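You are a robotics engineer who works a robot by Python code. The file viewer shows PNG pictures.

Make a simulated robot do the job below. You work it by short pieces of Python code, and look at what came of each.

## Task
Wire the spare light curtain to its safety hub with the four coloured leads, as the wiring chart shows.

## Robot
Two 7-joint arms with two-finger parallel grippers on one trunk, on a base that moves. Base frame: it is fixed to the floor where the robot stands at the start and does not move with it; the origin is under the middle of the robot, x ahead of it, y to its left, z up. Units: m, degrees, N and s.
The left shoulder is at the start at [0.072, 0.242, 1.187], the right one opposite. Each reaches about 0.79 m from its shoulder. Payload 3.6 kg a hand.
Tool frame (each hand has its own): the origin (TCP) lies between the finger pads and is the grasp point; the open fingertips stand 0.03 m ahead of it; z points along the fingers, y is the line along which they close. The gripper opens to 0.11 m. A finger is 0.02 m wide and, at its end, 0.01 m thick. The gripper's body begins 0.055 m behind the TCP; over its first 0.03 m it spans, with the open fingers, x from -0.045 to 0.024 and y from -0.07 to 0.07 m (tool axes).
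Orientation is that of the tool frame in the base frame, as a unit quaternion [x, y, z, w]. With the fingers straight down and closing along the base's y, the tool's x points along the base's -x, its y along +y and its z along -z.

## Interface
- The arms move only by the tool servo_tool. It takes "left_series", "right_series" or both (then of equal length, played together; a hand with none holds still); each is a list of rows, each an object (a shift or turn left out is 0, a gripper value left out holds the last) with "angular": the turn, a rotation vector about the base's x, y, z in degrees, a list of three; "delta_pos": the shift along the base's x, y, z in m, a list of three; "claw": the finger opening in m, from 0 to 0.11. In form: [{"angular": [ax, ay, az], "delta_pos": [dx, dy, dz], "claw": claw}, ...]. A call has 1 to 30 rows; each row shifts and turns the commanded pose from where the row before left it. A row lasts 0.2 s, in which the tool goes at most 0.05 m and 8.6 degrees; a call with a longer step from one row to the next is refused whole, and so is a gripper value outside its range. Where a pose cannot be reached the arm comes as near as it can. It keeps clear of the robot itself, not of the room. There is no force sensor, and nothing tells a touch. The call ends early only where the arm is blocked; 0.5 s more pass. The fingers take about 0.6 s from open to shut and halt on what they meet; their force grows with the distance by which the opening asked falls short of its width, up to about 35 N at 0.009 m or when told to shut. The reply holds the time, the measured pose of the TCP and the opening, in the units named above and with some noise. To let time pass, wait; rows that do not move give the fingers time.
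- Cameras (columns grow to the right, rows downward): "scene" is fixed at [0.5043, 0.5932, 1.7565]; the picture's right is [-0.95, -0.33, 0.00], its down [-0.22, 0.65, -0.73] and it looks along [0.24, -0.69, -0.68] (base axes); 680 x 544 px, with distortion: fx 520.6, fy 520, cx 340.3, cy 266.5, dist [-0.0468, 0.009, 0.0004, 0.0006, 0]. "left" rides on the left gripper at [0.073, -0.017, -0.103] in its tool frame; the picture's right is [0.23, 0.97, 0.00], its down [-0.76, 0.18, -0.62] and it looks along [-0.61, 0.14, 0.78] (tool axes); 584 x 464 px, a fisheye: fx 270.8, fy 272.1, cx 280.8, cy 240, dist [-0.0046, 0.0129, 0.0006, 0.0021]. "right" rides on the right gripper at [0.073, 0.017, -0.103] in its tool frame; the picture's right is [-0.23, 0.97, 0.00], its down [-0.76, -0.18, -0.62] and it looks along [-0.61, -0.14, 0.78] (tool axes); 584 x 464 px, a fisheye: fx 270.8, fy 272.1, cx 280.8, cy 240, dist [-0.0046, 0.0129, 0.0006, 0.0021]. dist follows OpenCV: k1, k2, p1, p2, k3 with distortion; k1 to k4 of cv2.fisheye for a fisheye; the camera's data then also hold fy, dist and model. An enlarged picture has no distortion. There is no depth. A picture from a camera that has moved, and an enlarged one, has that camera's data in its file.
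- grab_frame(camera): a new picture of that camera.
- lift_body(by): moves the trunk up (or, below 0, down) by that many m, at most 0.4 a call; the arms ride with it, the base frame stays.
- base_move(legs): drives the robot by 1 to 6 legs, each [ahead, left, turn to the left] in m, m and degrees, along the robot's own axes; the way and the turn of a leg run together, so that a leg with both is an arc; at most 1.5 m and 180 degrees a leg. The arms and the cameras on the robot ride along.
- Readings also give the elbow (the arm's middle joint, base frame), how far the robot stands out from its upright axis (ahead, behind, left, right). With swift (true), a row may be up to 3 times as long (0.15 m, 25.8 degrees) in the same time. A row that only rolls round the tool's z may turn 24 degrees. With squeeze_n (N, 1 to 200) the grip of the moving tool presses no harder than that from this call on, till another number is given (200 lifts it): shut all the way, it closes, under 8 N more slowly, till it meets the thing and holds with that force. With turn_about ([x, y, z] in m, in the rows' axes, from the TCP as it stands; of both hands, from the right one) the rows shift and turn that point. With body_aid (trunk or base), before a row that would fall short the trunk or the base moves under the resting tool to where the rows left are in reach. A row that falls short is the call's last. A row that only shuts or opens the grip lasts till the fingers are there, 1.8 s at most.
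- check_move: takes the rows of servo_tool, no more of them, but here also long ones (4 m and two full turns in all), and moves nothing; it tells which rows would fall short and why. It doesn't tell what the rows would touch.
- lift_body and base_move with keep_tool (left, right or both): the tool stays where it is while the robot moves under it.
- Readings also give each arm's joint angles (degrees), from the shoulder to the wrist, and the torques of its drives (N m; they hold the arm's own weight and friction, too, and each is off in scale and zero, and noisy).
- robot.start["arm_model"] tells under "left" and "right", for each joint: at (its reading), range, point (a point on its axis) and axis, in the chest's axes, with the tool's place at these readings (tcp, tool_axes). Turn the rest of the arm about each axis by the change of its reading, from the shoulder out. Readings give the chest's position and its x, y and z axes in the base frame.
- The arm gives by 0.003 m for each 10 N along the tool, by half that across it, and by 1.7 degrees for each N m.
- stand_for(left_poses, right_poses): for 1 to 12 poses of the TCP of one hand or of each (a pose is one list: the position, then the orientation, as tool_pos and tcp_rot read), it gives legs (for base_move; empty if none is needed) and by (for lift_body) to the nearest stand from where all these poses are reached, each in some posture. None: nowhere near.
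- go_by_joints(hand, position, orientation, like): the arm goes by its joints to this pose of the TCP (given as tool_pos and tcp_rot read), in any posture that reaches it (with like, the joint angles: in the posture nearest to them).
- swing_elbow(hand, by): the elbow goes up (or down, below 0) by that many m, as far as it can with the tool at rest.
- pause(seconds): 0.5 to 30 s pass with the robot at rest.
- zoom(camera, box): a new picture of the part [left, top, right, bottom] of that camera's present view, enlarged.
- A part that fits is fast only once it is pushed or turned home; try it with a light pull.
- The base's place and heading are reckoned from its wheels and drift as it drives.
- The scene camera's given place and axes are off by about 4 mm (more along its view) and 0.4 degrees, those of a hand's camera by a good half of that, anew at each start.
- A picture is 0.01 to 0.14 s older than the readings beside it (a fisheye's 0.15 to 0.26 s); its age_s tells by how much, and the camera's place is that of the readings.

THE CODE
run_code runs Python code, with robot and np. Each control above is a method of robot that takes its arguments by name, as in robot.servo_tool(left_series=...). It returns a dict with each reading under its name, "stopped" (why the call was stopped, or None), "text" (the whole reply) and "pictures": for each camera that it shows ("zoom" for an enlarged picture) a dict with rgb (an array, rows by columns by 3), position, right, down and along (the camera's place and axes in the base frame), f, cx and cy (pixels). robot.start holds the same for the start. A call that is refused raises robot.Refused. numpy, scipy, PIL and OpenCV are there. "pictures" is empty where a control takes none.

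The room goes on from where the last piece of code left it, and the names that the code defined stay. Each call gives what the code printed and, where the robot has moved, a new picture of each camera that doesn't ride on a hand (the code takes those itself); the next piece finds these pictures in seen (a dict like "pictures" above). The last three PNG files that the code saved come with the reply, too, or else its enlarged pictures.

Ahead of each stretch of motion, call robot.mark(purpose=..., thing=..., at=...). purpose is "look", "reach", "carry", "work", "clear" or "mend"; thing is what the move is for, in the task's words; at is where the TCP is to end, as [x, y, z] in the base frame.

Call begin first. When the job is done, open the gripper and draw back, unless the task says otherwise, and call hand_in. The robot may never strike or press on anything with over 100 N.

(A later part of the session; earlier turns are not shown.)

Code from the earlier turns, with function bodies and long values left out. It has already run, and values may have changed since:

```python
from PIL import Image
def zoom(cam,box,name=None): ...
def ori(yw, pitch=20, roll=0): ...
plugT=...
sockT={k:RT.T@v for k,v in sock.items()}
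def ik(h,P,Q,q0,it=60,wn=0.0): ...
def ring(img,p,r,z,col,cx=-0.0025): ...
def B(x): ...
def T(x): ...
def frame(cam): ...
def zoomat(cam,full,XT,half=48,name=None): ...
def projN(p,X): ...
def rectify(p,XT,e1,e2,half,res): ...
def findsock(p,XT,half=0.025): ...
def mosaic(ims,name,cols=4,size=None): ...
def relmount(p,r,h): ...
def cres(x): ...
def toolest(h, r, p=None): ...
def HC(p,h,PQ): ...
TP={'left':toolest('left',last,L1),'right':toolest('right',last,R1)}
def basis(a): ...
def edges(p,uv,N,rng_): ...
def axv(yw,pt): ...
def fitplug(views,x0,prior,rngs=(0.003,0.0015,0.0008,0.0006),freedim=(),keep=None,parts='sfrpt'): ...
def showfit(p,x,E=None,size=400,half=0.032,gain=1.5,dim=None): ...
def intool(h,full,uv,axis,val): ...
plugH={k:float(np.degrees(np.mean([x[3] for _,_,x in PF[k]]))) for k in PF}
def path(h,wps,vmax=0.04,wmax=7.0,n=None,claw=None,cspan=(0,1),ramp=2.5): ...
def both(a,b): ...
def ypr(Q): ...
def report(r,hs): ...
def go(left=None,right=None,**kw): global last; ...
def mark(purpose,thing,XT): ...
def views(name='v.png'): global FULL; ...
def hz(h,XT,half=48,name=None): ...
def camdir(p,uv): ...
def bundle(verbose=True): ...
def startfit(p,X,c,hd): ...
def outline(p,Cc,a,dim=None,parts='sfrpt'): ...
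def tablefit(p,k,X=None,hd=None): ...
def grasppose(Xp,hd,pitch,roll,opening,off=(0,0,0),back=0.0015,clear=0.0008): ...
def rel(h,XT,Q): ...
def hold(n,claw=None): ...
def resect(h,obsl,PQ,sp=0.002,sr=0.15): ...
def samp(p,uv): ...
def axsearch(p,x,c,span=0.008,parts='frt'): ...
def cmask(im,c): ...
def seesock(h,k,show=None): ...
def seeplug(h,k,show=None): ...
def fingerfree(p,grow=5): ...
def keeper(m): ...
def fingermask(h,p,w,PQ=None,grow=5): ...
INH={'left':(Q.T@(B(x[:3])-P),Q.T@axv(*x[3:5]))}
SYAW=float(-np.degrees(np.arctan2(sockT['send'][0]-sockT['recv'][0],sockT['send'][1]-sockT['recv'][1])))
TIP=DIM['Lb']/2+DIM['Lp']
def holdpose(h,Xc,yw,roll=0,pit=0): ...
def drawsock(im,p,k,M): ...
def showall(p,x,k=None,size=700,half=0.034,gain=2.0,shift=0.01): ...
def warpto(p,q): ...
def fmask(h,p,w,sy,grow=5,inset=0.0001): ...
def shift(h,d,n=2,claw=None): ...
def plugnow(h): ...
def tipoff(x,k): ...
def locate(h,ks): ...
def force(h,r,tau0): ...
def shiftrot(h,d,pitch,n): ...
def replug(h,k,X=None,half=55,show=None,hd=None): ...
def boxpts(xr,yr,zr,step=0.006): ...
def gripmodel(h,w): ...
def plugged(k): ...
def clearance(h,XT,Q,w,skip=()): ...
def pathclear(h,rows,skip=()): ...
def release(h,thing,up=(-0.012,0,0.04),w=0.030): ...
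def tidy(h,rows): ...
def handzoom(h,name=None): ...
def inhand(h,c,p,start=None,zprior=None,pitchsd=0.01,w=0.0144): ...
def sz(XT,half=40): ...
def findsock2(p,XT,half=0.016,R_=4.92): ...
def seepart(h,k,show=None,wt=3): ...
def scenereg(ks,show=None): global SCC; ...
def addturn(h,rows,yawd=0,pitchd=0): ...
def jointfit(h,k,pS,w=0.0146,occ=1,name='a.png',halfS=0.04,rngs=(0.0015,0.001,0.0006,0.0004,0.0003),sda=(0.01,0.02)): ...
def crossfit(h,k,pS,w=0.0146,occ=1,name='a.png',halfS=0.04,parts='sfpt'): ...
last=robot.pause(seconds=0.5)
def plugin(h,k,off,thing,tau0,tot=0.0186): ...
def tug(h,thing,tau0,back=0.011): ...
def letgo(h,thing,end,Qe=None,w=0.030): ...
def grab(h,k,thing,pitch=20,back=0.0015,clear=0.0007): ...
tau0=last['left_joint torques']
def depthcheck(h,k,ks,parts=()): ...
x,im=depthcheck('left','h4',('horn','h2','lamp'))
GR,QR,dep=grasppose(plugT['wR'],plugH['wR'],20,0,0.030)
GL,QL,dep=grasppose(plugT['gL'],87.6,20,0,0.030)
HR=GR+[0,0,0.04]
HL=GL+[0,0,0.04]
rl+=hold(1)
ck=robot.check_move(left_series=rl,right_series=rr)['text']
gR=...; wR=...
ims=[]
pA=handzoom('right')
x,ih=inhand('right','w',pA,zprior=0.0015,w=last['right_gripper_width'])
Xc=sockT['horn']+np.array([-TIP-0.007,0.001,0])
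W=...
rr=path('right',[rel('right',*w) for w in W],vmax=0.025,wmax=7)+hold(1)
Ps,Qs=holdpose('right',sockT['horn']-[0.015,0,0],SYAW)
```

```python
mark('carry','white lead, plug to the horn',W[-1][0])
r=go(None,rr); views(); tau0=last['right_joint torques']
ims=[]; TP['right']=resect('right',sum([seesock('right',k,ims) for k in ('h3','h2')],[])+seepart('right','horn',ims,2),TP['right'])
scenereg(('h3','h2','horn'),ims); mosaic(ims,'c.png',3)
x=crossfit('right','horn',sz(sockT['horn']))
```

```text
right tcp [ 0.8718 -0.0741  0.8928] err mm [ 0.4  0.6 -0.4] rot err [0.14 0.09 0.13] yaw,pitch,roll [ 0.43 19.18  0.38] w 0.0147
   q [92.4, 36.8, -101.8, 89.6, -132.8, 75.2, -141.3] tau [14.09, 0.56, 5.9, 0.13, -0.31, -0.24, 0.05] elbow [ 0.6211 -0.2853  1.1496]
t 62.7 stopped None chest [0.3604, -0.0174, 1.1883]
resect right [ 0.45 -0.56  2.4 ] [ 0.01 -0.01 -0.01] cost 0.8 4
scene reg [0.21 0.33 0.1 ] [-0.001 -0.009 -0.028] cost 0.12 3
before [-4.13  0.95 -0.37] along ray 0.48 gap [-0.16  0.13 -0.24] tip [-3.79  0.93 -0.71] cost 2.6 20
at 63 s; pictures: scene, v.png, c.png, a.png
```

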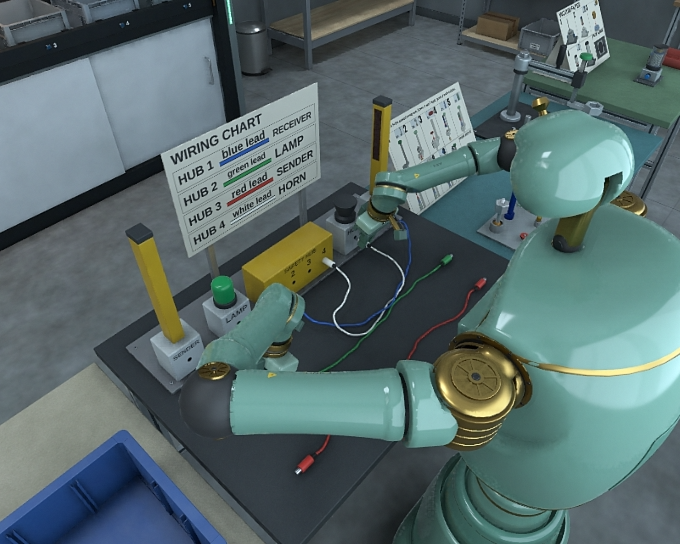

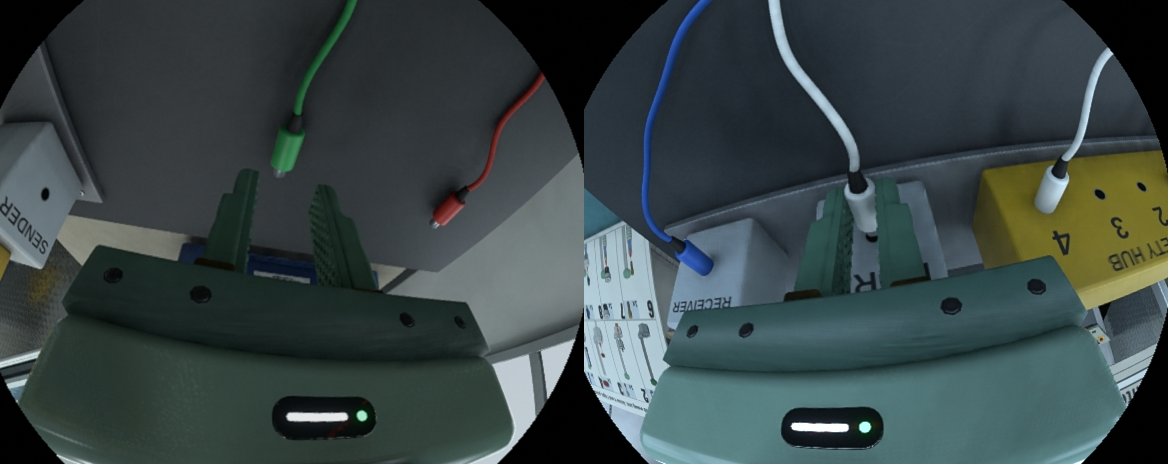

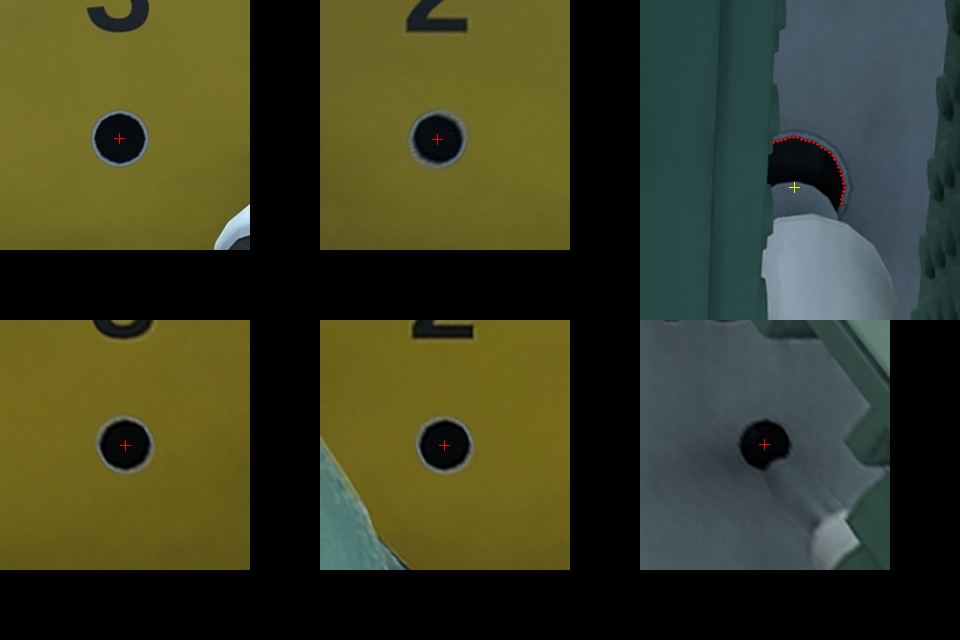

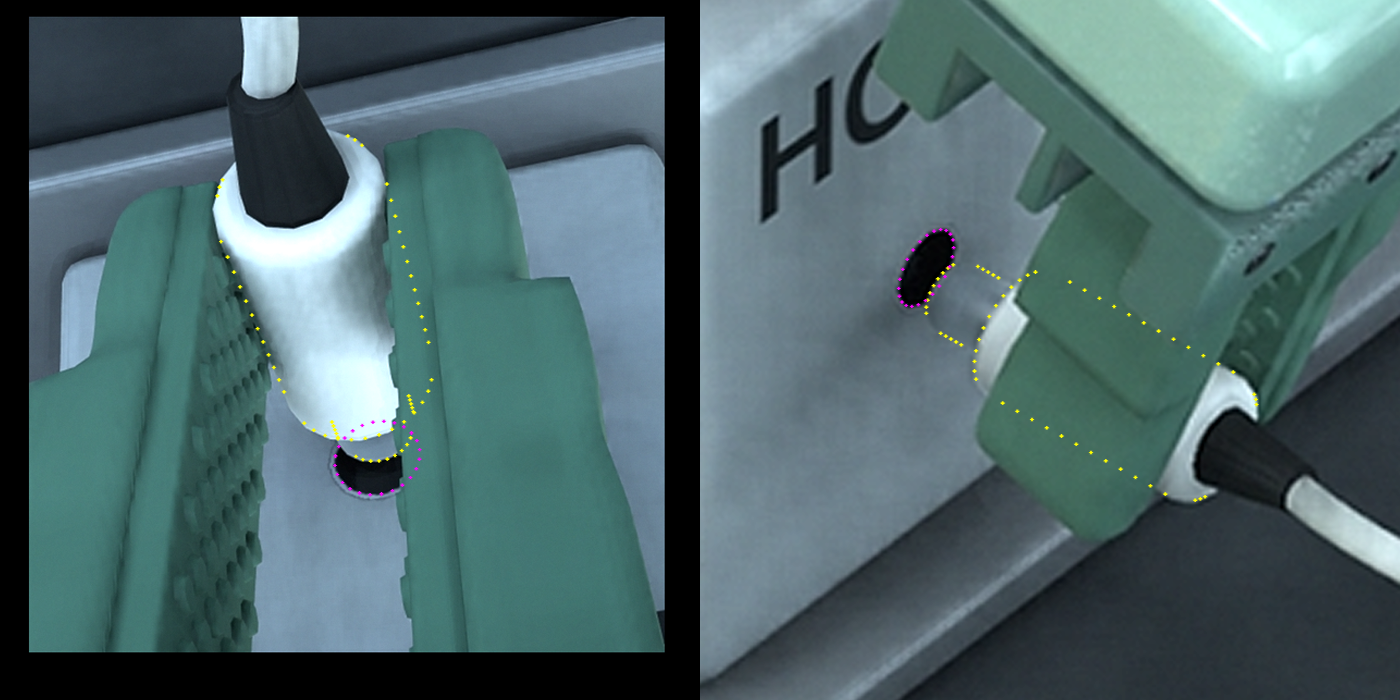

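```python
ok=plugin('right','horn',np.array([-0.004,0.00095,-0.0005]),'white lead, plug into the horn',tau0,tot=0.0188)
x,im=depthcheck('right','horn',('h3','h2')); scenereg(('h3','h2')); x=crossfit('right','horn',sz(sockT['horn']),parts='sfr')
```

```text
right tcp [ 0.8791 -0.0754  0.8942] err mm [-1.8  0.2  0.5] rot err [0.09 0.33 0.15] yaw,pitch,roll [ 0.45 18.94  0.33] w 0.0147
   q [92.5, 35.8, -101.5, 87.3, -131.7, 75.0, -142.8] tau [14.85, 0.05, 6.34, -0.89, -0.66, -0.77, -0.02] elbow [ 0.6236 -0.2786  1.1531]
t 64.3 stopped None chest [0.3576, -0.0186, 1.1885]
entry force [ 3.6  0.7 -1.3]
right tcp [ 0.8873 -0.0747  0.8941] err mm [-6.7  1.   0.5] rot err [-0.09  0.88 -0.14] yaw,pitch,roll [ 0.16 18.99  0.15] w 0.0147
   q [92.3, 34.4, -101.4, 84.2, -130.6, 74.7, -144.4] tau [18.49, -0.2, 7.86, -2.16, -2.08, -2.45, 0.01] elbow [ 0.6314 -0.2737  1.152 ]
t 65.5 stopped None chest [0.357, -0.018, 1.1901]
seat force [14.   2.6 -1.5]
resect right [ 0.83 -0.32  1.05] [ 0.02 -0.   -0.01] cost 0.3 2
tip [11.46  0.58 -0.01] [-0.25 -0.43]
scene reg [ 0.1  -1.05 -0.65] [ 0.014 -0.006  0.011] cost 0.07 2
before [11.46  0.58 -0.01] along ray -0.78 gap [ 0.06 -0.05  0.09] tip [10.85  0.65  0.47] cost 0.1 8
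at 66 s; pictures: scene, a.png
```

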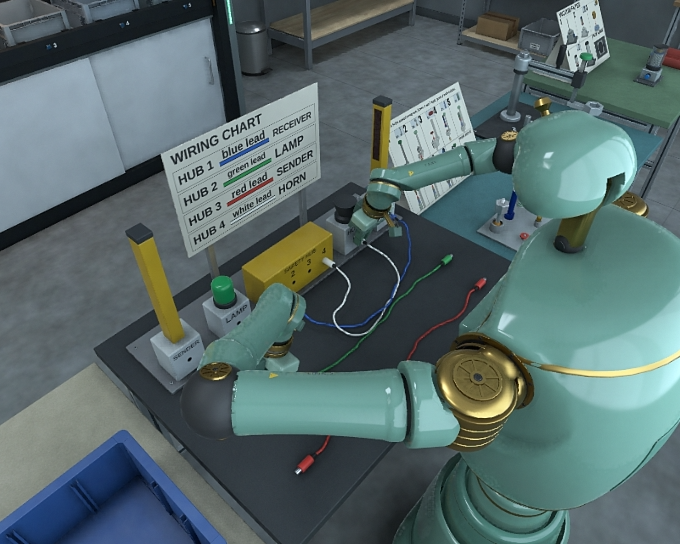

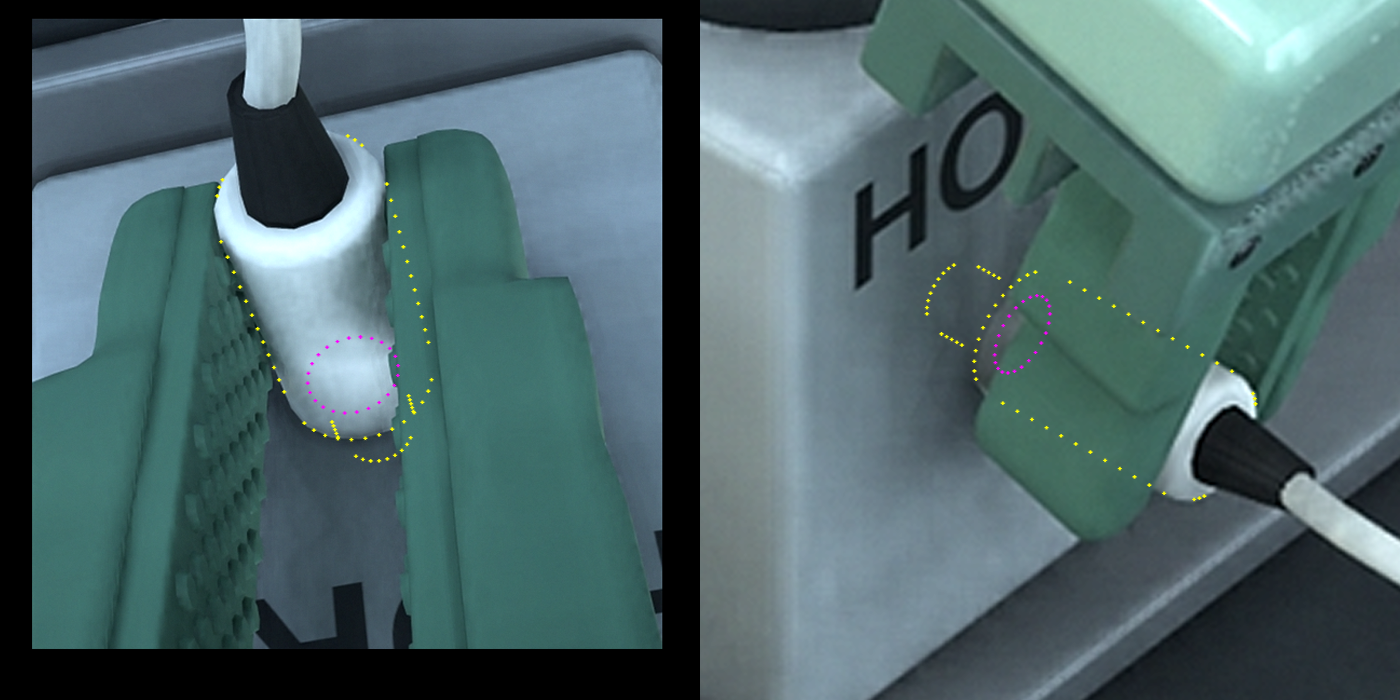

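```python
tug('right','white lead, light pull at the horn',tau0,back=0.0110)
x,im=depthcheck('right','horn',('h3','h2')); ims=[im]
TP['left']=resect('left',seesock('left','send')+seeplug('left','rL'),TP['left'])
gL=replug('left','gL',show=ims); mosaic(ims,'a.png',2)
zoom('scene',[260,200,500,390],'b.png')
```

```text
right tcp [ 0.8868 -0.0744  0.8936] err mm [ 3.6  1.2 -0.1] rot err [-0.27 -0.47 -0.3 ] yaw,pitch,roll [-0.   19.74 -0.03] w 0.0147
   q [92.5, 35.2, -101.6, 86.2, -132.4, 74.6, -142.2] tau [12.19, -1.41, 5.04, 1.9, 1.23, 0.53, -0.05] elbow [ 0.6301 -0.2774  1.1511]
t 66.7 stopped None chest [0.3612, -0.0199, 1.1877]
pull force [-7.5  2.3 -0.3]
resect right [ 0.88 -0.88  1.69] [ 0.03 -0.01  0.  ] cost 0.7 2
tip [11.32  0.64 -0.08] [-0.42  0.45]
resect left [0.58 1.62 1.  ] [ 0.01 -0.05  0.03] cost 0.6 2
gL fit [0.7309 0.4261 0.8315] on table [0.7309 0.4265 0.831 ] moved [-0.1 -0.1  0. ] heading 87.5 cost 3.5
at 67 s; pictures: scene, a.png, b.png
```

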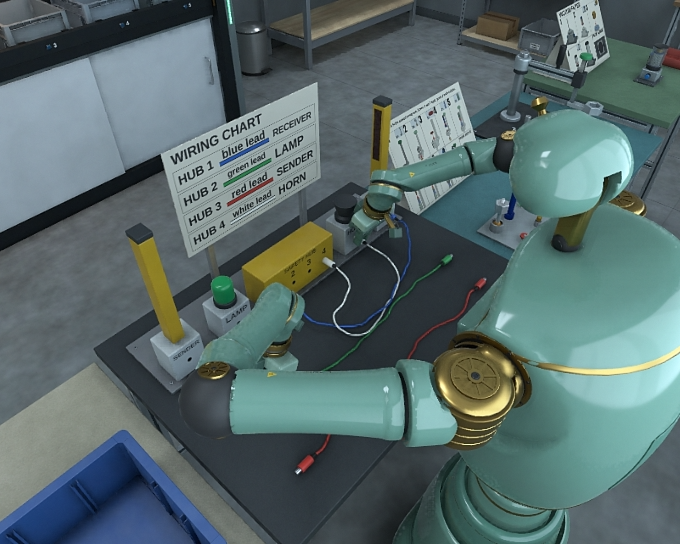

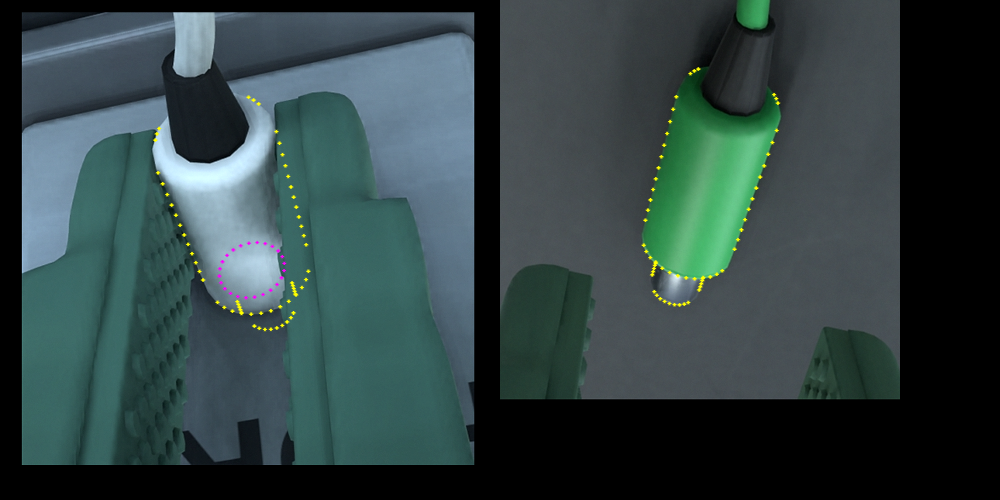

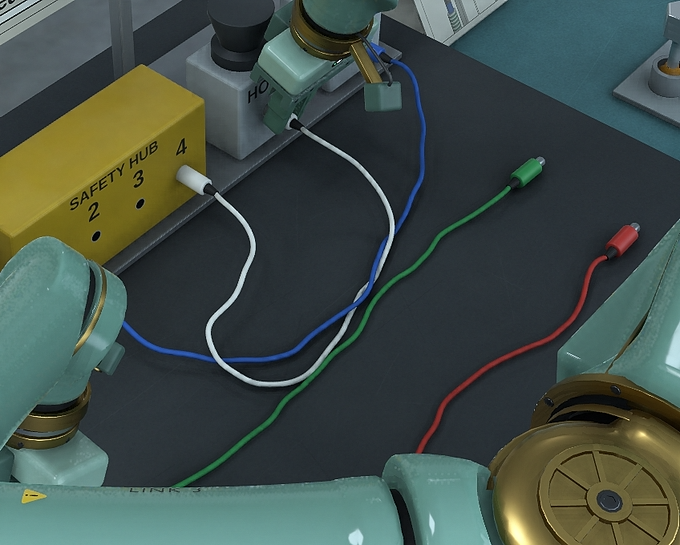

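```python
plugged('horn'); plugT['gL'],plugH['gL']=np.array([0.7309,0.4263,0.8312]),gL[1]
TPL=TP['left']
release('right','white lead, plug in the horn',up=(-0.016,0.0,0.04))
G,Qg,dep=grasppose(plugT['gL'],plugH['gL'],20,0,0.030,back=0.002,clear=0.0008); TP['left']=TPL
rl=path('left',[rel('left',G,Qg)],vmax=0.016,ramp=2.0)+hold(1,0.021)+hold(1,0.0)
TP['right']=toolest('right',last)
GR,QR,dep=grasppose(plugT['gR']+[0,0.012,0],plugH['gR'],20,0,0.030); HR=GR+[0,0,0.045]
rr=path('right',[(np.array([0.785,-0.125,0.955]),ori(-40,20)),(HR,QR)],vmax=0.035,wmax=7.5)+hold(1)
rl=hold(len(rr)-len(rl)-3)+rl+hold(3)
print(len(rl),len(rr),pathclear('right',rr)); ck=robot.check_move(left_series=rl,right_series=rr)['text']; print(ck)
if ck.startswith('every row'):
    mark('reach','green lead, plug for the lamp',G); r=go(rl,rr); views()
    ims=[]; TP['left']=resect('left',seesock('left','send',ims)+seeplug('left','rL',ims),TP['left'])
    pA=handzoom('left'); x,ih=inhand('left','g',pA,zprior=0.001,w=last['left_gripper_width']); Image.fromarray(showall(pA,x,gain=1.8)).save('a.png')
```

```text
right tcp [ 0.8667 -0.075   0.9338] err mm [-0.6  0.6  0.1] rot err [-0.25  0.13 -0.39] yaw,pitch,roll [-0.09 19.14 -0.01] w 0.0306
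   q [97.5, 38.3, -101.8, 93.7, -131.3, 79.8, -141.8] tau [13.83, -0.38, 5.96, -0.6, -0.17, -0.12, -0.02] elbow [ 0.62   -0.2887  1.1772]
t 68.2 stopped None chest [0.3596, -0.0185, 1.1883]
16 16 [(23.2, 'fing', 'plughorn', 0), (24.0, 'fing', 'plughorn', 0), (26.7, 'fing', 'plughorn', 1)]
every row is in reach
left tcp [0.7305 0.4144 0.8542] err mm [-0.5  0.5  1.1] rot err [-0.27  0.08  0.06] yaw,pitch,roll [87.42 19.78  0.01] w 0.0146
   q [97.1, 45.5, -117.8, 107.8, -139.0, 97.2, -54.3] tau [13.72, -0.59, 7.11, 0.64, -0.11, 0.1, -0.12] elbow [0.595  0.5696 1.1693]
right tcp [ 0.7018 -0.1794  0.9003] err mm [-1.2  0.7 -0.1] rot err [ 0.12 -0.1  -0.3 ] yaw,pitch,roll [-93.41  19.87   0.1 ] w 0.0306
   q [90.7, 54.1, -101.7, 117.1, -148.6, 116.4, -60.0] tau [10.89, 0.79, 5.24, 0.66, -0.14, 0.05, 0.0] elbow [ 0.5612 -0.3573  1.1541]
t 71.7 stopped None chest [0.3595, -0.0194, 1.1897]
resect left [0.18 0.76 0.88] [ 0.   -0.05  0.02] cost 0.2 2
in hand [-0.0014 -0.0006  0.026 ] [-0.9432  0.0005  0.3323] z 0.8323 cost 7.1 27
at 72 s; pictures: scene, v.png, a.png
```

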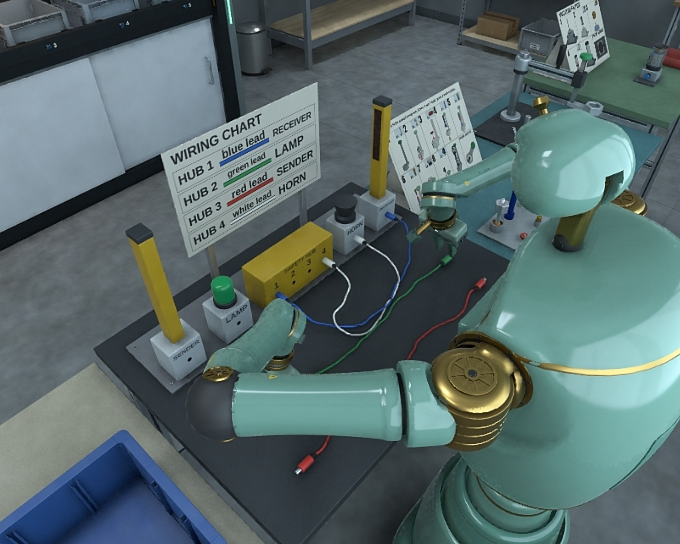

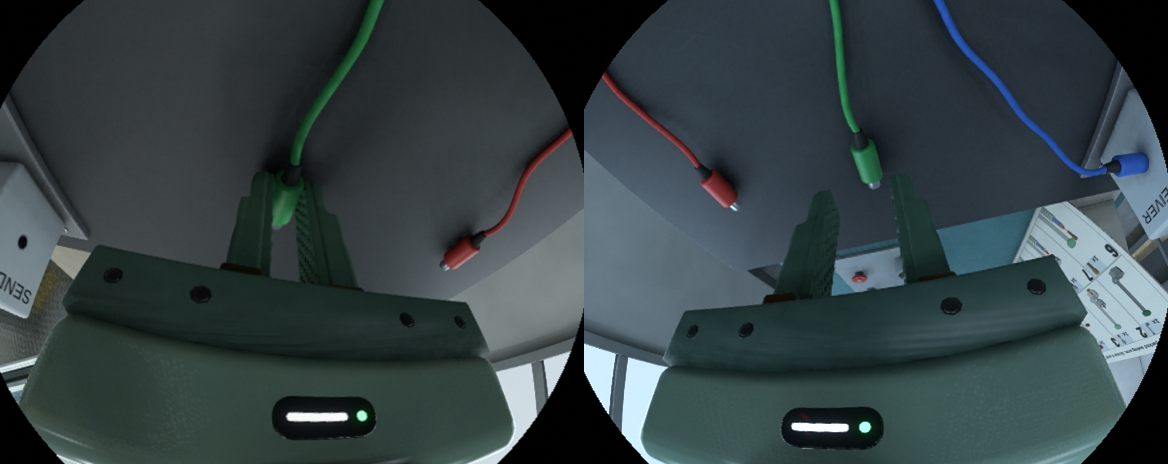

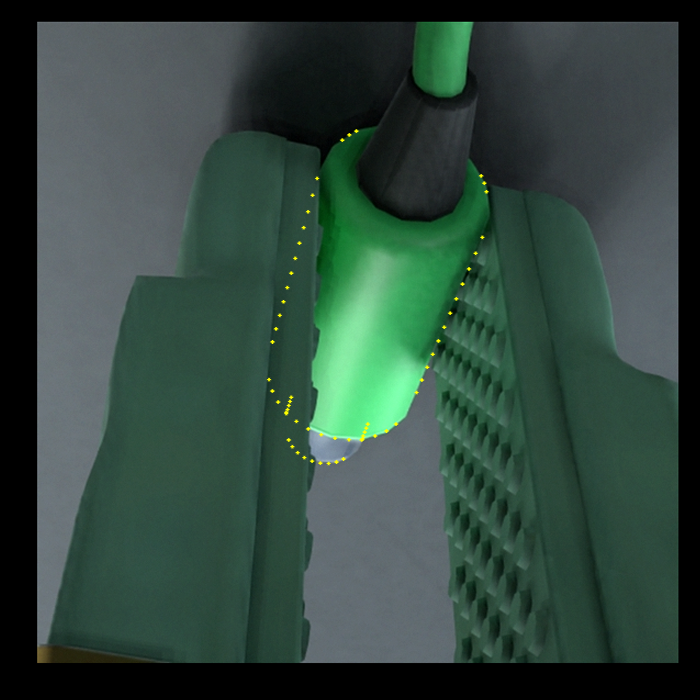

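```python
INH['left']=ih
Xc=sockT['lamp']+np.array([-TIP-0.007,0,0])
W=[holdpose('left',[0.742,0.405,0.872],72),holdpose('left',[0.80,0.345,0.89],25),holdpose('left',Xc,SYAW)]
rl=path('left',[rel('left',*w) for w in W],vmax=0.025,wmax=7)+hold(1); ck=robot.check_move(left_series=rl)['text']; print(len(rl),W[-1][0],pathclear('left',rl),ck)
Ps,Qs=holdpose('left',sockT['lamp']-[0.015,0,0],SYAW); print(clearance('left',Ps,Qs,0.03))
if ck.startswith('every row'):
    mark('carry','green lead, plug to the lamp',W[-1][0]); r=go(rl); views(); tau0=last['left_joint torques']
    ims=[]; TP['left']=resect('left',sum([seesock('left',k,ims) for k in ('h3','h2','send')],[])+seepart('left','lamp',ims,1),TP['left']); mosaic(ims,'c.png',4)
    x=plugnow('left'); print('tip',np.round(tipoff(x,'lamp')*1000,2),np.degrees(x[3:])); pA2=handzoom('left'); Image.fromarray(showall(pA2,x,'lamp',gain=1.5)).save('a.png')
    x_,ih_=inhand('left','g',pA2,start=ih[0],w=last['left_gripper_width']); print('tip',np.round(tipoff(x_,'lamp')*1000,2))
```

```text
17 [0.8695 0.3245 0.8971] [(22.8, 'fing', 'lamp', 15), (22.8, 'fing', 'lamp', 16), (22.8, 'fing', 'lamp', 16)] every row is in reach
[(5.2, 'fing', 'lamp'), (10.5, 'box', 'lamptop'), (28.3, 'fing', 'lamptop')]
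left tcp [0.8702 0.3213 0.894 ] err mm [-0.1 -1.3  0.1] rot err [-0.11  0.24 -0.05] yaw,pitch,roll [-0.25 19.42 -0.17] w 0.0146
   q [102.8, 34.2, -117.7, 90.1, -122.4, 63.9, -133.7] tau [16.37, -0.92, 7.9, -0.7, -0.27, -0.31, -0.06] elbow [0.6313 0.5186 1.1939]
t 75.4 stopped None chest [0.3595, -0.0195, 1.1897]
resect left [ 1.47 -0.89  1.32] [-0.02 -0.01 -0.01] cost 0.7 4
tip [-4.78 -3.44 -0.54] [-0.2763 -0.0031]
in hand [-0.0019 -0.0004  0.0273] [-0.9467  0.0048  0.322 ] z 0.8714 cost 7.3 27
tip [-3.86 -3.14 -1.28]
at 75 s; pictures: scene, v.png, c.png, a.png
```

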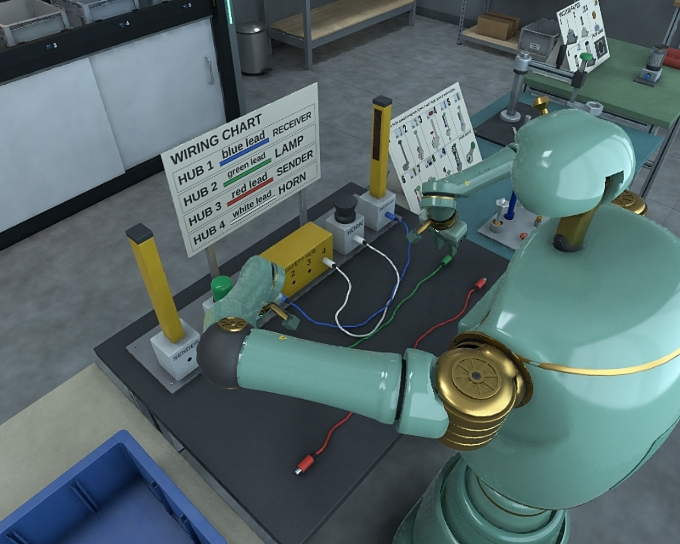

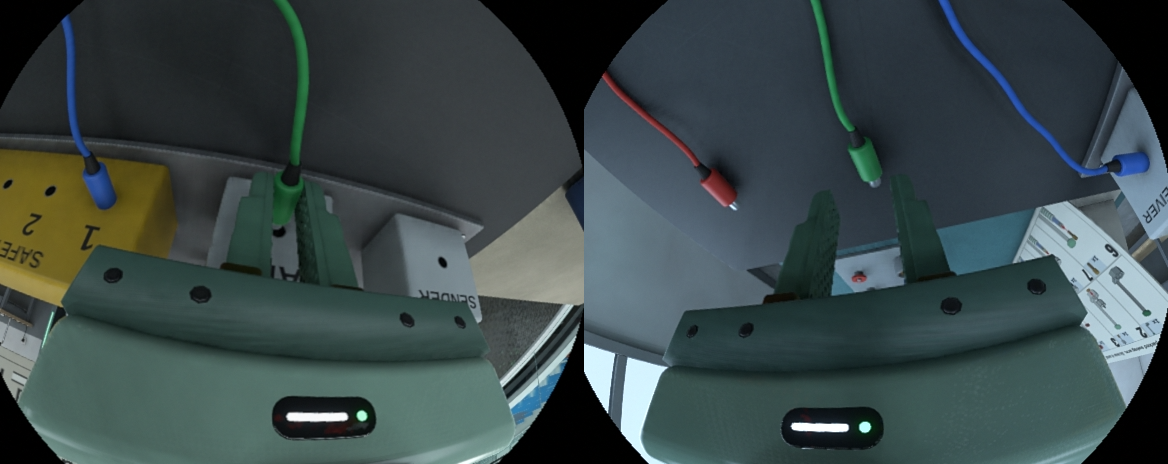

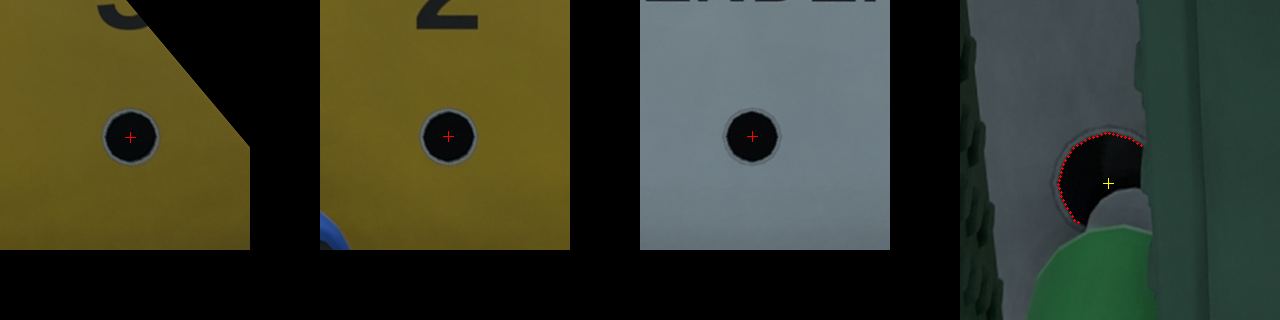

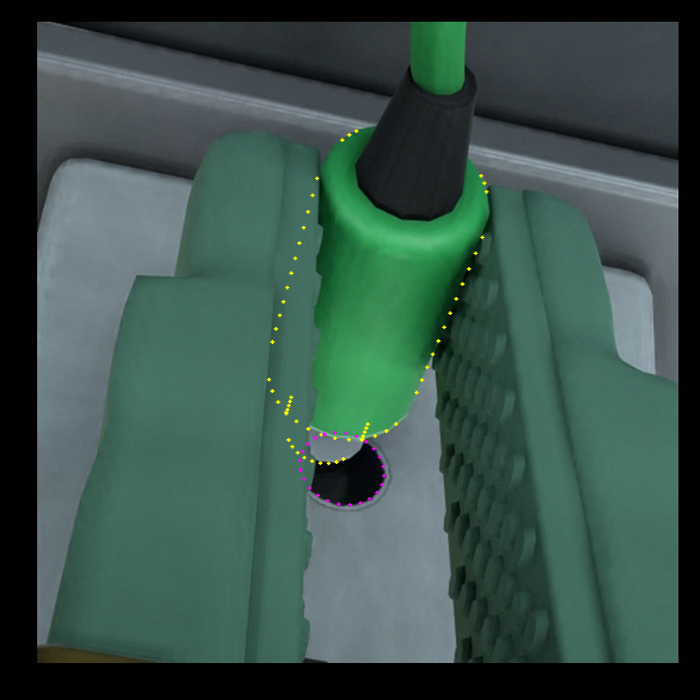

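```python
ok=plugin('left','lamp',np.array([-0.0047,-0.0037,-0.0006]),'green lead, plug into the lamp',tau0,tot=0.0192)
x,im=depthcheck('left','lamp',('h3','h2','send')); Image.fromarray(im).save('a.png')
```

```text
left tcp [0.8772 0.3254 0.8963] err mm [-3.3 -1.   1.8] rot err [-0.26  0.44 -0.08] yaw,pitch,roll [-0.28 19.22 -0.32] w 0.0146
   q [102.6, 33.7, -117.3, 87.7, -120.5, 63.6, -136.3] tau [17.5, -0.4, 7.49, -2.54, -0.83, -0.5, -0.08] elbow [0.6308 0.518  1.1955]
t 76.8 stopped None chest [0.3576, -0.0189, 1.1888]
entry force [ 3.6  1.8 -0.9]
left tcp [0.8861 0.3241 0.8971] err mm [-7.8 -2.3  2.7] rot err [-0.11  0.96 -0.17] yaw,pitch,roll [-0.37 19.31 -0.17] w 0.0146
   q [102.0, 32.6, -116.9, 84.9, -119.2, 63.3, -138.1] tau [21.64, 0.04, 9.42, -5.36, -2.58, -2.24, -0.07] elbow [0.6351 0.5105 1.1936]
t 78.0 stopped None chest [0.3553, -0.0181, 1.1909]
seat force [16.   0.9 -1. ]
resect left [ 1.05 -0.63  0.23] [-0.05 -0.   -0.  ] cost 0.3 3
tip [10.42 -0.37  0.86] [-0.35 -0.11]
at 78 s; pictures: scene, a.png
```

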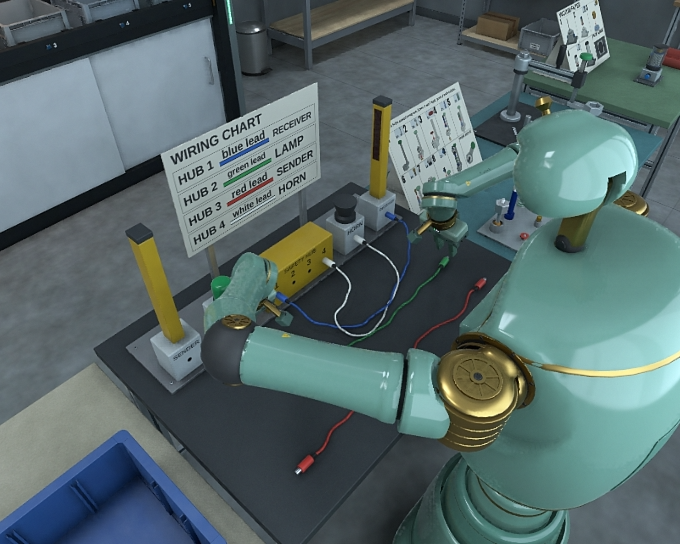

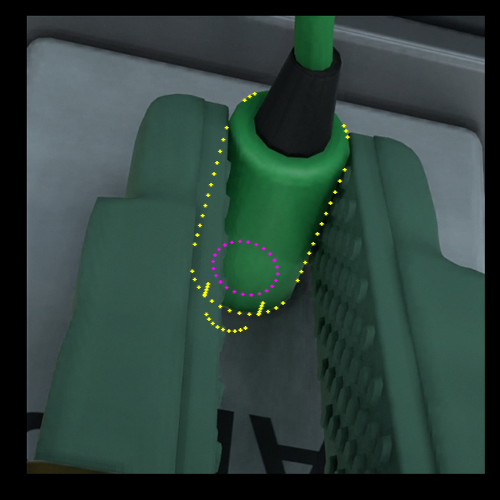

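```python
tug('left','green lead, light pull at the lamp',tau0,back=0.0113)
x,im=depthcheck('left','lamp',('h3','h2','send')); ims=[im]
TP['right']=resect('right',seeplug('right','rR'),TP['right'],sp=0.0012)
gR=replug('right','gR',show=ims); rR=replug('right','rR',show=ims); mosaic(ims,'a.png',3); views()
```

```text
left tcp [0.8855 0.3241 0.8966] err mm [ 2.7 -2.3  2.1] rot err [-0.06 -0.57 -0.06] yaw,pitch,roll [-0.27 20.24 -0.12] w 0.0146
   q [102.3, 33.4, -117.2, 86.9, -121.2, 62.9, -135.9] tau [15.32, -1.1, 6.25, 1.89, 0.9, 0.48, -0.15] elbow [0.6325 0.5139 1.1941]
t 79.1 stopped None chest [0.3605, -0.0188, 1.1896]
pull force [-7.8 -0.7  0.6]
resect left [ 0.87 -0.47  0.35] [-0.04 -0.   -0.04] cost 0.3 3
tip [10.28 -0.52  1.01] [-0.38  0.83]
resect right [-1.13 -1.51  2.93] [-0.03  0.08  0.04] cost 3.7 1
gR fit [ 0.7029 -0.1881  0.833 ] on table [ 0.7026 -0.1897  0.831 ] moved [ 0.1 12.8  0. ] heading -81.5 cost 3.3
rR fit [ 0.5894 -0.182   0.832 ] on table [ 0.5885 -0.1827  0.831 ] moved [0.1 0.1 0. ] heading -90.0 cost 0.7
at 79 s; pictures: scene, a.png, v.png
```

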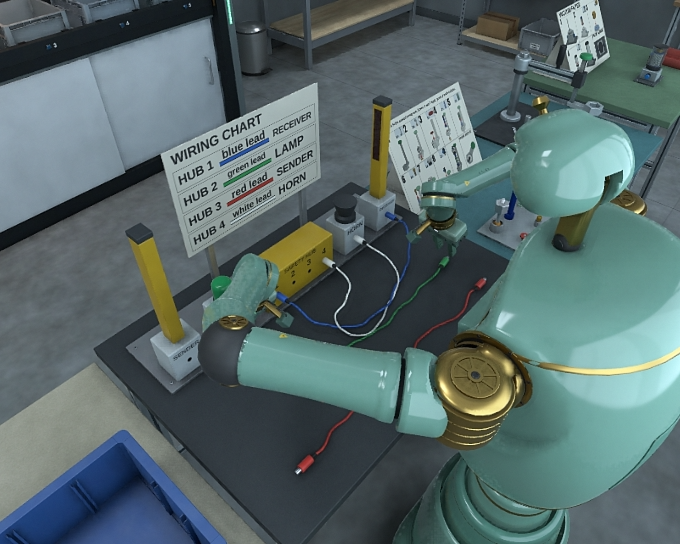

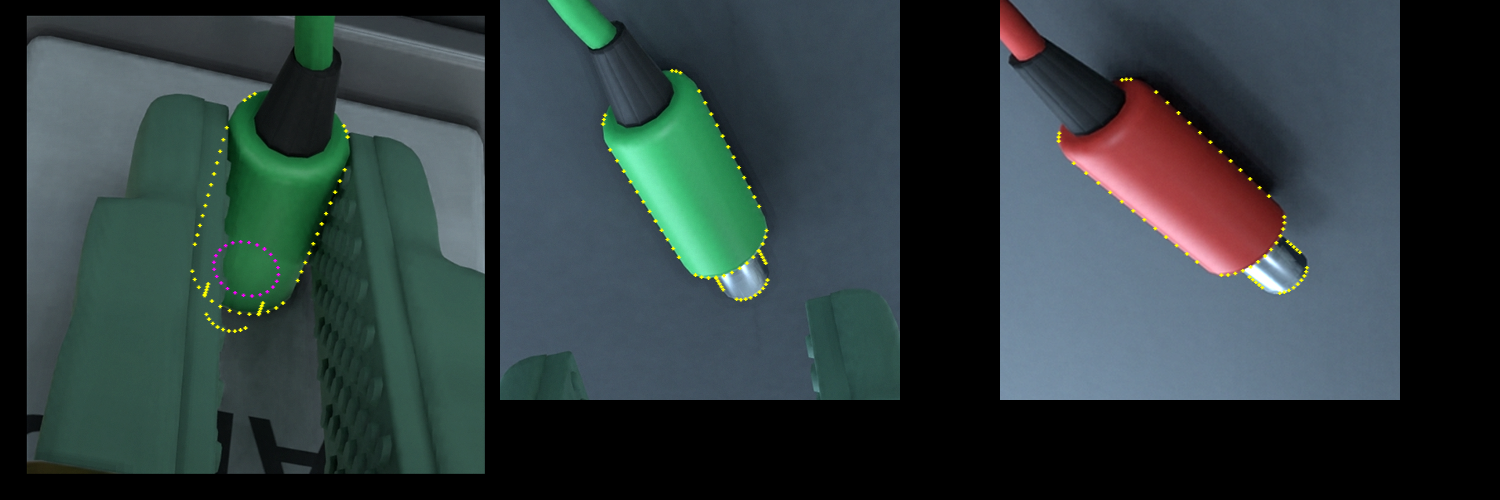

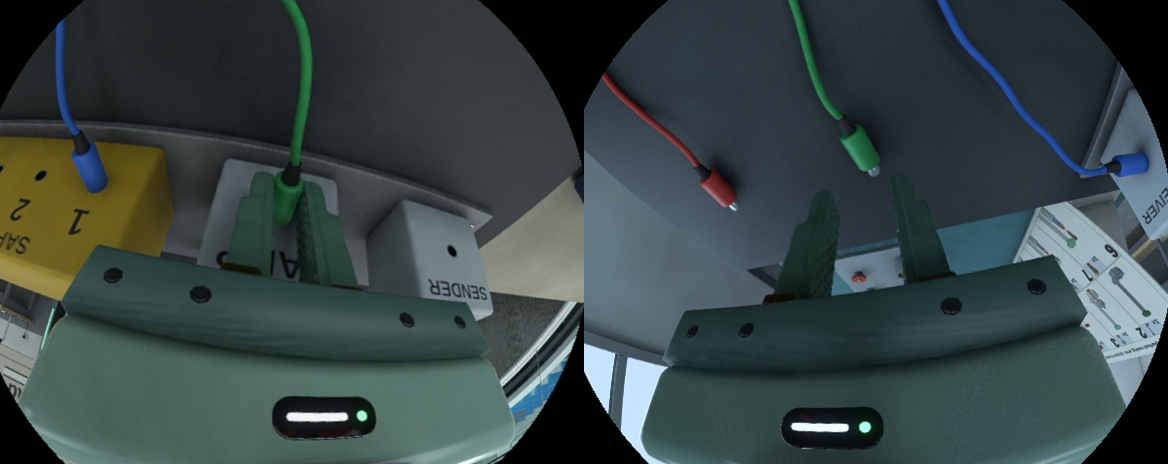

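```python
plugged('lamp')
TPR=resect('right',seeplug('right','rR'),TP['right'],sp=0.0012); TP['right']=TPR
plugT['gR'],plugH['gR']=np.array([0.7029,-0.1883,0.8327]),gR[1]
release('left','green lead, plug in the lamp',up=(-0.016,0.0,0.04)); TP['left']=toolest('left',last)
G,Qg,dep=grasppose(plugT['gR'],plugH['gR'],20,0,0.030,back=0.002,clear=0.0007)
rr=path('right',[rel('right',G,Qg)],vmax=0.014,wmax=4,ramp=2.0)+hold(1,0.021)+hold(1,0.0)
GL,QL,dep=grasppose(plugT['rL'],90.7,20,0,0.030); HL=GL+[0,0,0.045]
rl=path('left',[(np.array([0.76,0.365,0.96]),ori(35,20)),(HL,QL)],vmax=0.035,wmax=7.5)+hold(1)
rr=hold(len(rl)-len(rr)-2)+rr+hold(2)
print(len(rl),len(rr),pathclear('left',rl)); ck=robot.check_move(left_series=rl,right_series=rr)['text']; print(ck)
if ck.startswith('every row'):
    mark('reach','green lead, plug for hub 2',G); r=go(rl,rr); views()
    TP['right']=resect('right',seeplug('right','rR'),TP['right'],sp=0.0012)
    pA=handzoom('right'); x,ih=inhand('right','g',pA,zprior=0.0015,w=last['right_gripper_width']); Image.fromarray(showall(pA,x,gain=1.8)).save('a.png')
```

```text
resect right [-1.12 -1.52  2.93] [-0.03  0.08  0.04] cost 3.7 1
left tcp [0.867  0.3249 0.9364] err mm [ 0.1 -1.5  1.9] rot err [-0.13 -0.01 -0.31] yaw,pitch,roll [-0.51 19.68 -0.19] w 0.0305
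   q [108.1, 36.3, -117.3, 94.1, -120.4, 67.8, -135.8] tau [16.52, -0.83, 8.08, -0.8, -0.12, -0.17, -0.14] elbow [0.6231 0.5291 1.2192]
t 80.7 stopped None chest [0.3583, -0.0183, 1.1894]
16 16 [(25.5, 'fing', 'pluglamp', 0), (26.5, 'fing', 'pluglamp', 0), (30.4, 'fing', 'pluglamp', 1)]
every row is in reach
left tcp [0.5833 0.4363 0.9004] err mm [-1.8  0.   0. ] rot err [-0.07 -0.16  0.3 ] yaw,pitch,roll [91.   19.93 -0.16] w 0.0305
   q [106.4, 62.9, -127.1, 142.3, -149.4, 108.0, -40.9] tau [8.9, -1.49, 5.74, 1.89, 0.01, 0.11, -0.14] elbow [0.5196 0.63   1.1951]
right tcp [ 0.7007 -0.177   0.8539] err mm [-1.3  0.8 -0. ] rot err [-0.21  0.21 -0.19] yaw,pitch,roll [-81.51  20.29  -0.18] w 0.0146
   q [86.0, 52.5, -105.3, 116.0, -153.4, 108.1, -63.8] tau [10.45, 0.87, 5.07, 0.77, -0.17, 0.12, -0.01] elbow [ 0.5666 -0.349   1.134 ]
t 84.1 stopped None chest [0.3583, -0.0184, 1.1894]
resect right [-1.06 -0.62  2.72] [-0.01  0.06  0.02] cost 2.7 1
in hand [-0.0013  0.0002  0.0272] [-0.9396 -0.0062  0.3421] z 0.8319 cost 9.4 30
at 84 s; pictures: scene, v.png, a.png
```

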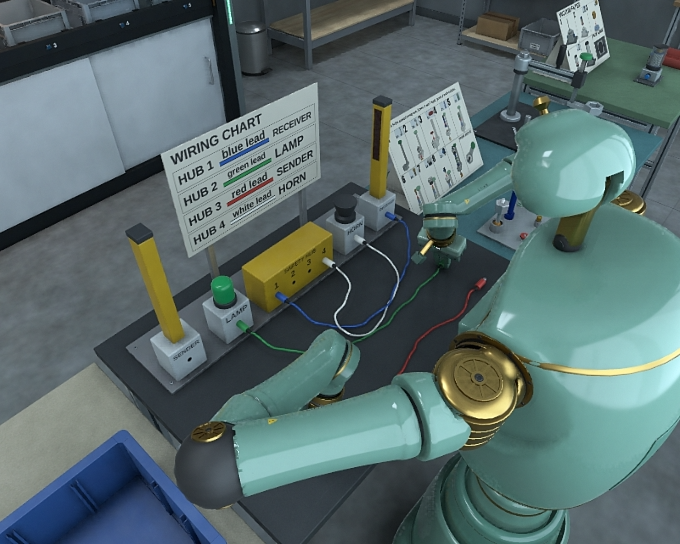

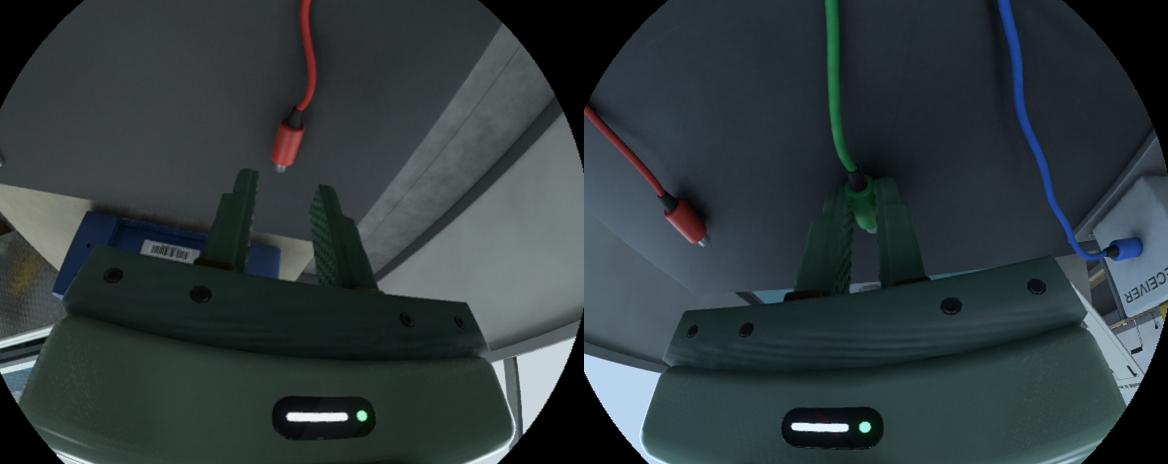

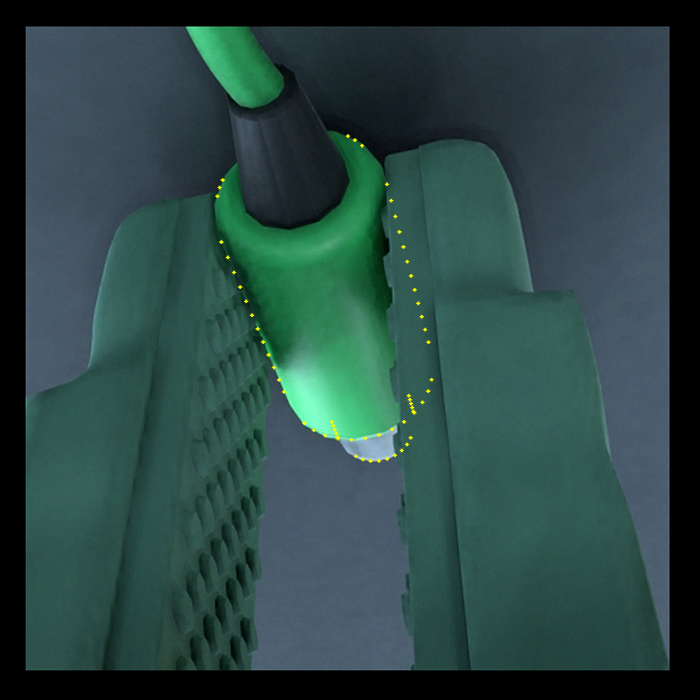

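```python
INH['right']=ih
Xc=sockT['h2']+np.array([-TIP-0.008,0.001,0])
W=[holdpose('right',[0.708,-0.16,0.885],-72),holdpose('right',[0.765,0.0,0.925],-28),holdpose('right',[0.835,0.13,0.902],-4),holdpose('right',Xc,SYAW)]
rr=path('right',[rel('right',*w) for w in W],vmax=0.032,wmax=7)+hold(1); ck=robot.check_move(right_series=rr)['text']; print(len(rr),W[-1][0],pathclear('right',rr),ck)
Ps,Qs=holdpose('right',sockT['h2']-[0.015,0,0],SYAW); print(clearance('right',Ps,Qs,0.03))
if ck.startswith('every row'):
    mark('carry','green lead, plug to hub 2',W[-1][0]); r=go(None,rr); views(); tau0=last['right_joint torques']
    ims=[]; TP['right']=resect('right',sum([seesock('right',k,ims) for k in ('send',)],[])+seepart('right','h3',ims,1)+seepart('right','h2',ims,2),TP['right'])
    scenereg(('send','h3'),ims); mosaic(ims,'c.png',5)
    x=crossfit('right','h2',sz(sockT['h2']),parts='sfrt')
```

```text
18 [0.8676 0.1519 0.8982] [(23.5, 'fing', 'plugh1', 16), (23.5, 'fing', 'plugh1', 17), (23.5, 'fing', 'plugh1', 17)] every row is in reach
[(5.8, 'fing', 'hub'), (16.2, 'fing', 'plugh1'), (27.4, 'box', 'hub')]
right tcp [0.8693 0.1519 0.8952] err mm [0.3 0.2 0.1] rot err [-0.12 -0.02 -0.17] yaw,pitch,roll [ 0.26 19.81  0.18] w 0.0146
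   q [90.3, 0.7, -100.4, 66.1, -136.2, 82.8, -131.9] tau [15.62, -0.86, 5.36, -0.14, -0.21, -0.1, 0.03] elbow [ 0.6657 -0.0975  1.1404]
t 88.2 stopped None chest [0.3584, -0.0183, 1.19]
socket send not clear None
resect right [ 0.42 -1.54  1.07] [ 0.   -0.01 -0.01] cost 0.5 3
scene h3 skipped 12.108933312711791
scene reg [ 0.16  0.34 -0.11] [ 0.023 -0.005  0.016] cost 0.01 1
before [-5.92  0.63 -2.01] along ray 1.05 gap [-0.52  0.65 -0.82] tip [-5.22  0.68 -2.84] cost 10.2 18
at 88 s; pictures: scene, v.png, c.png, a.png
```

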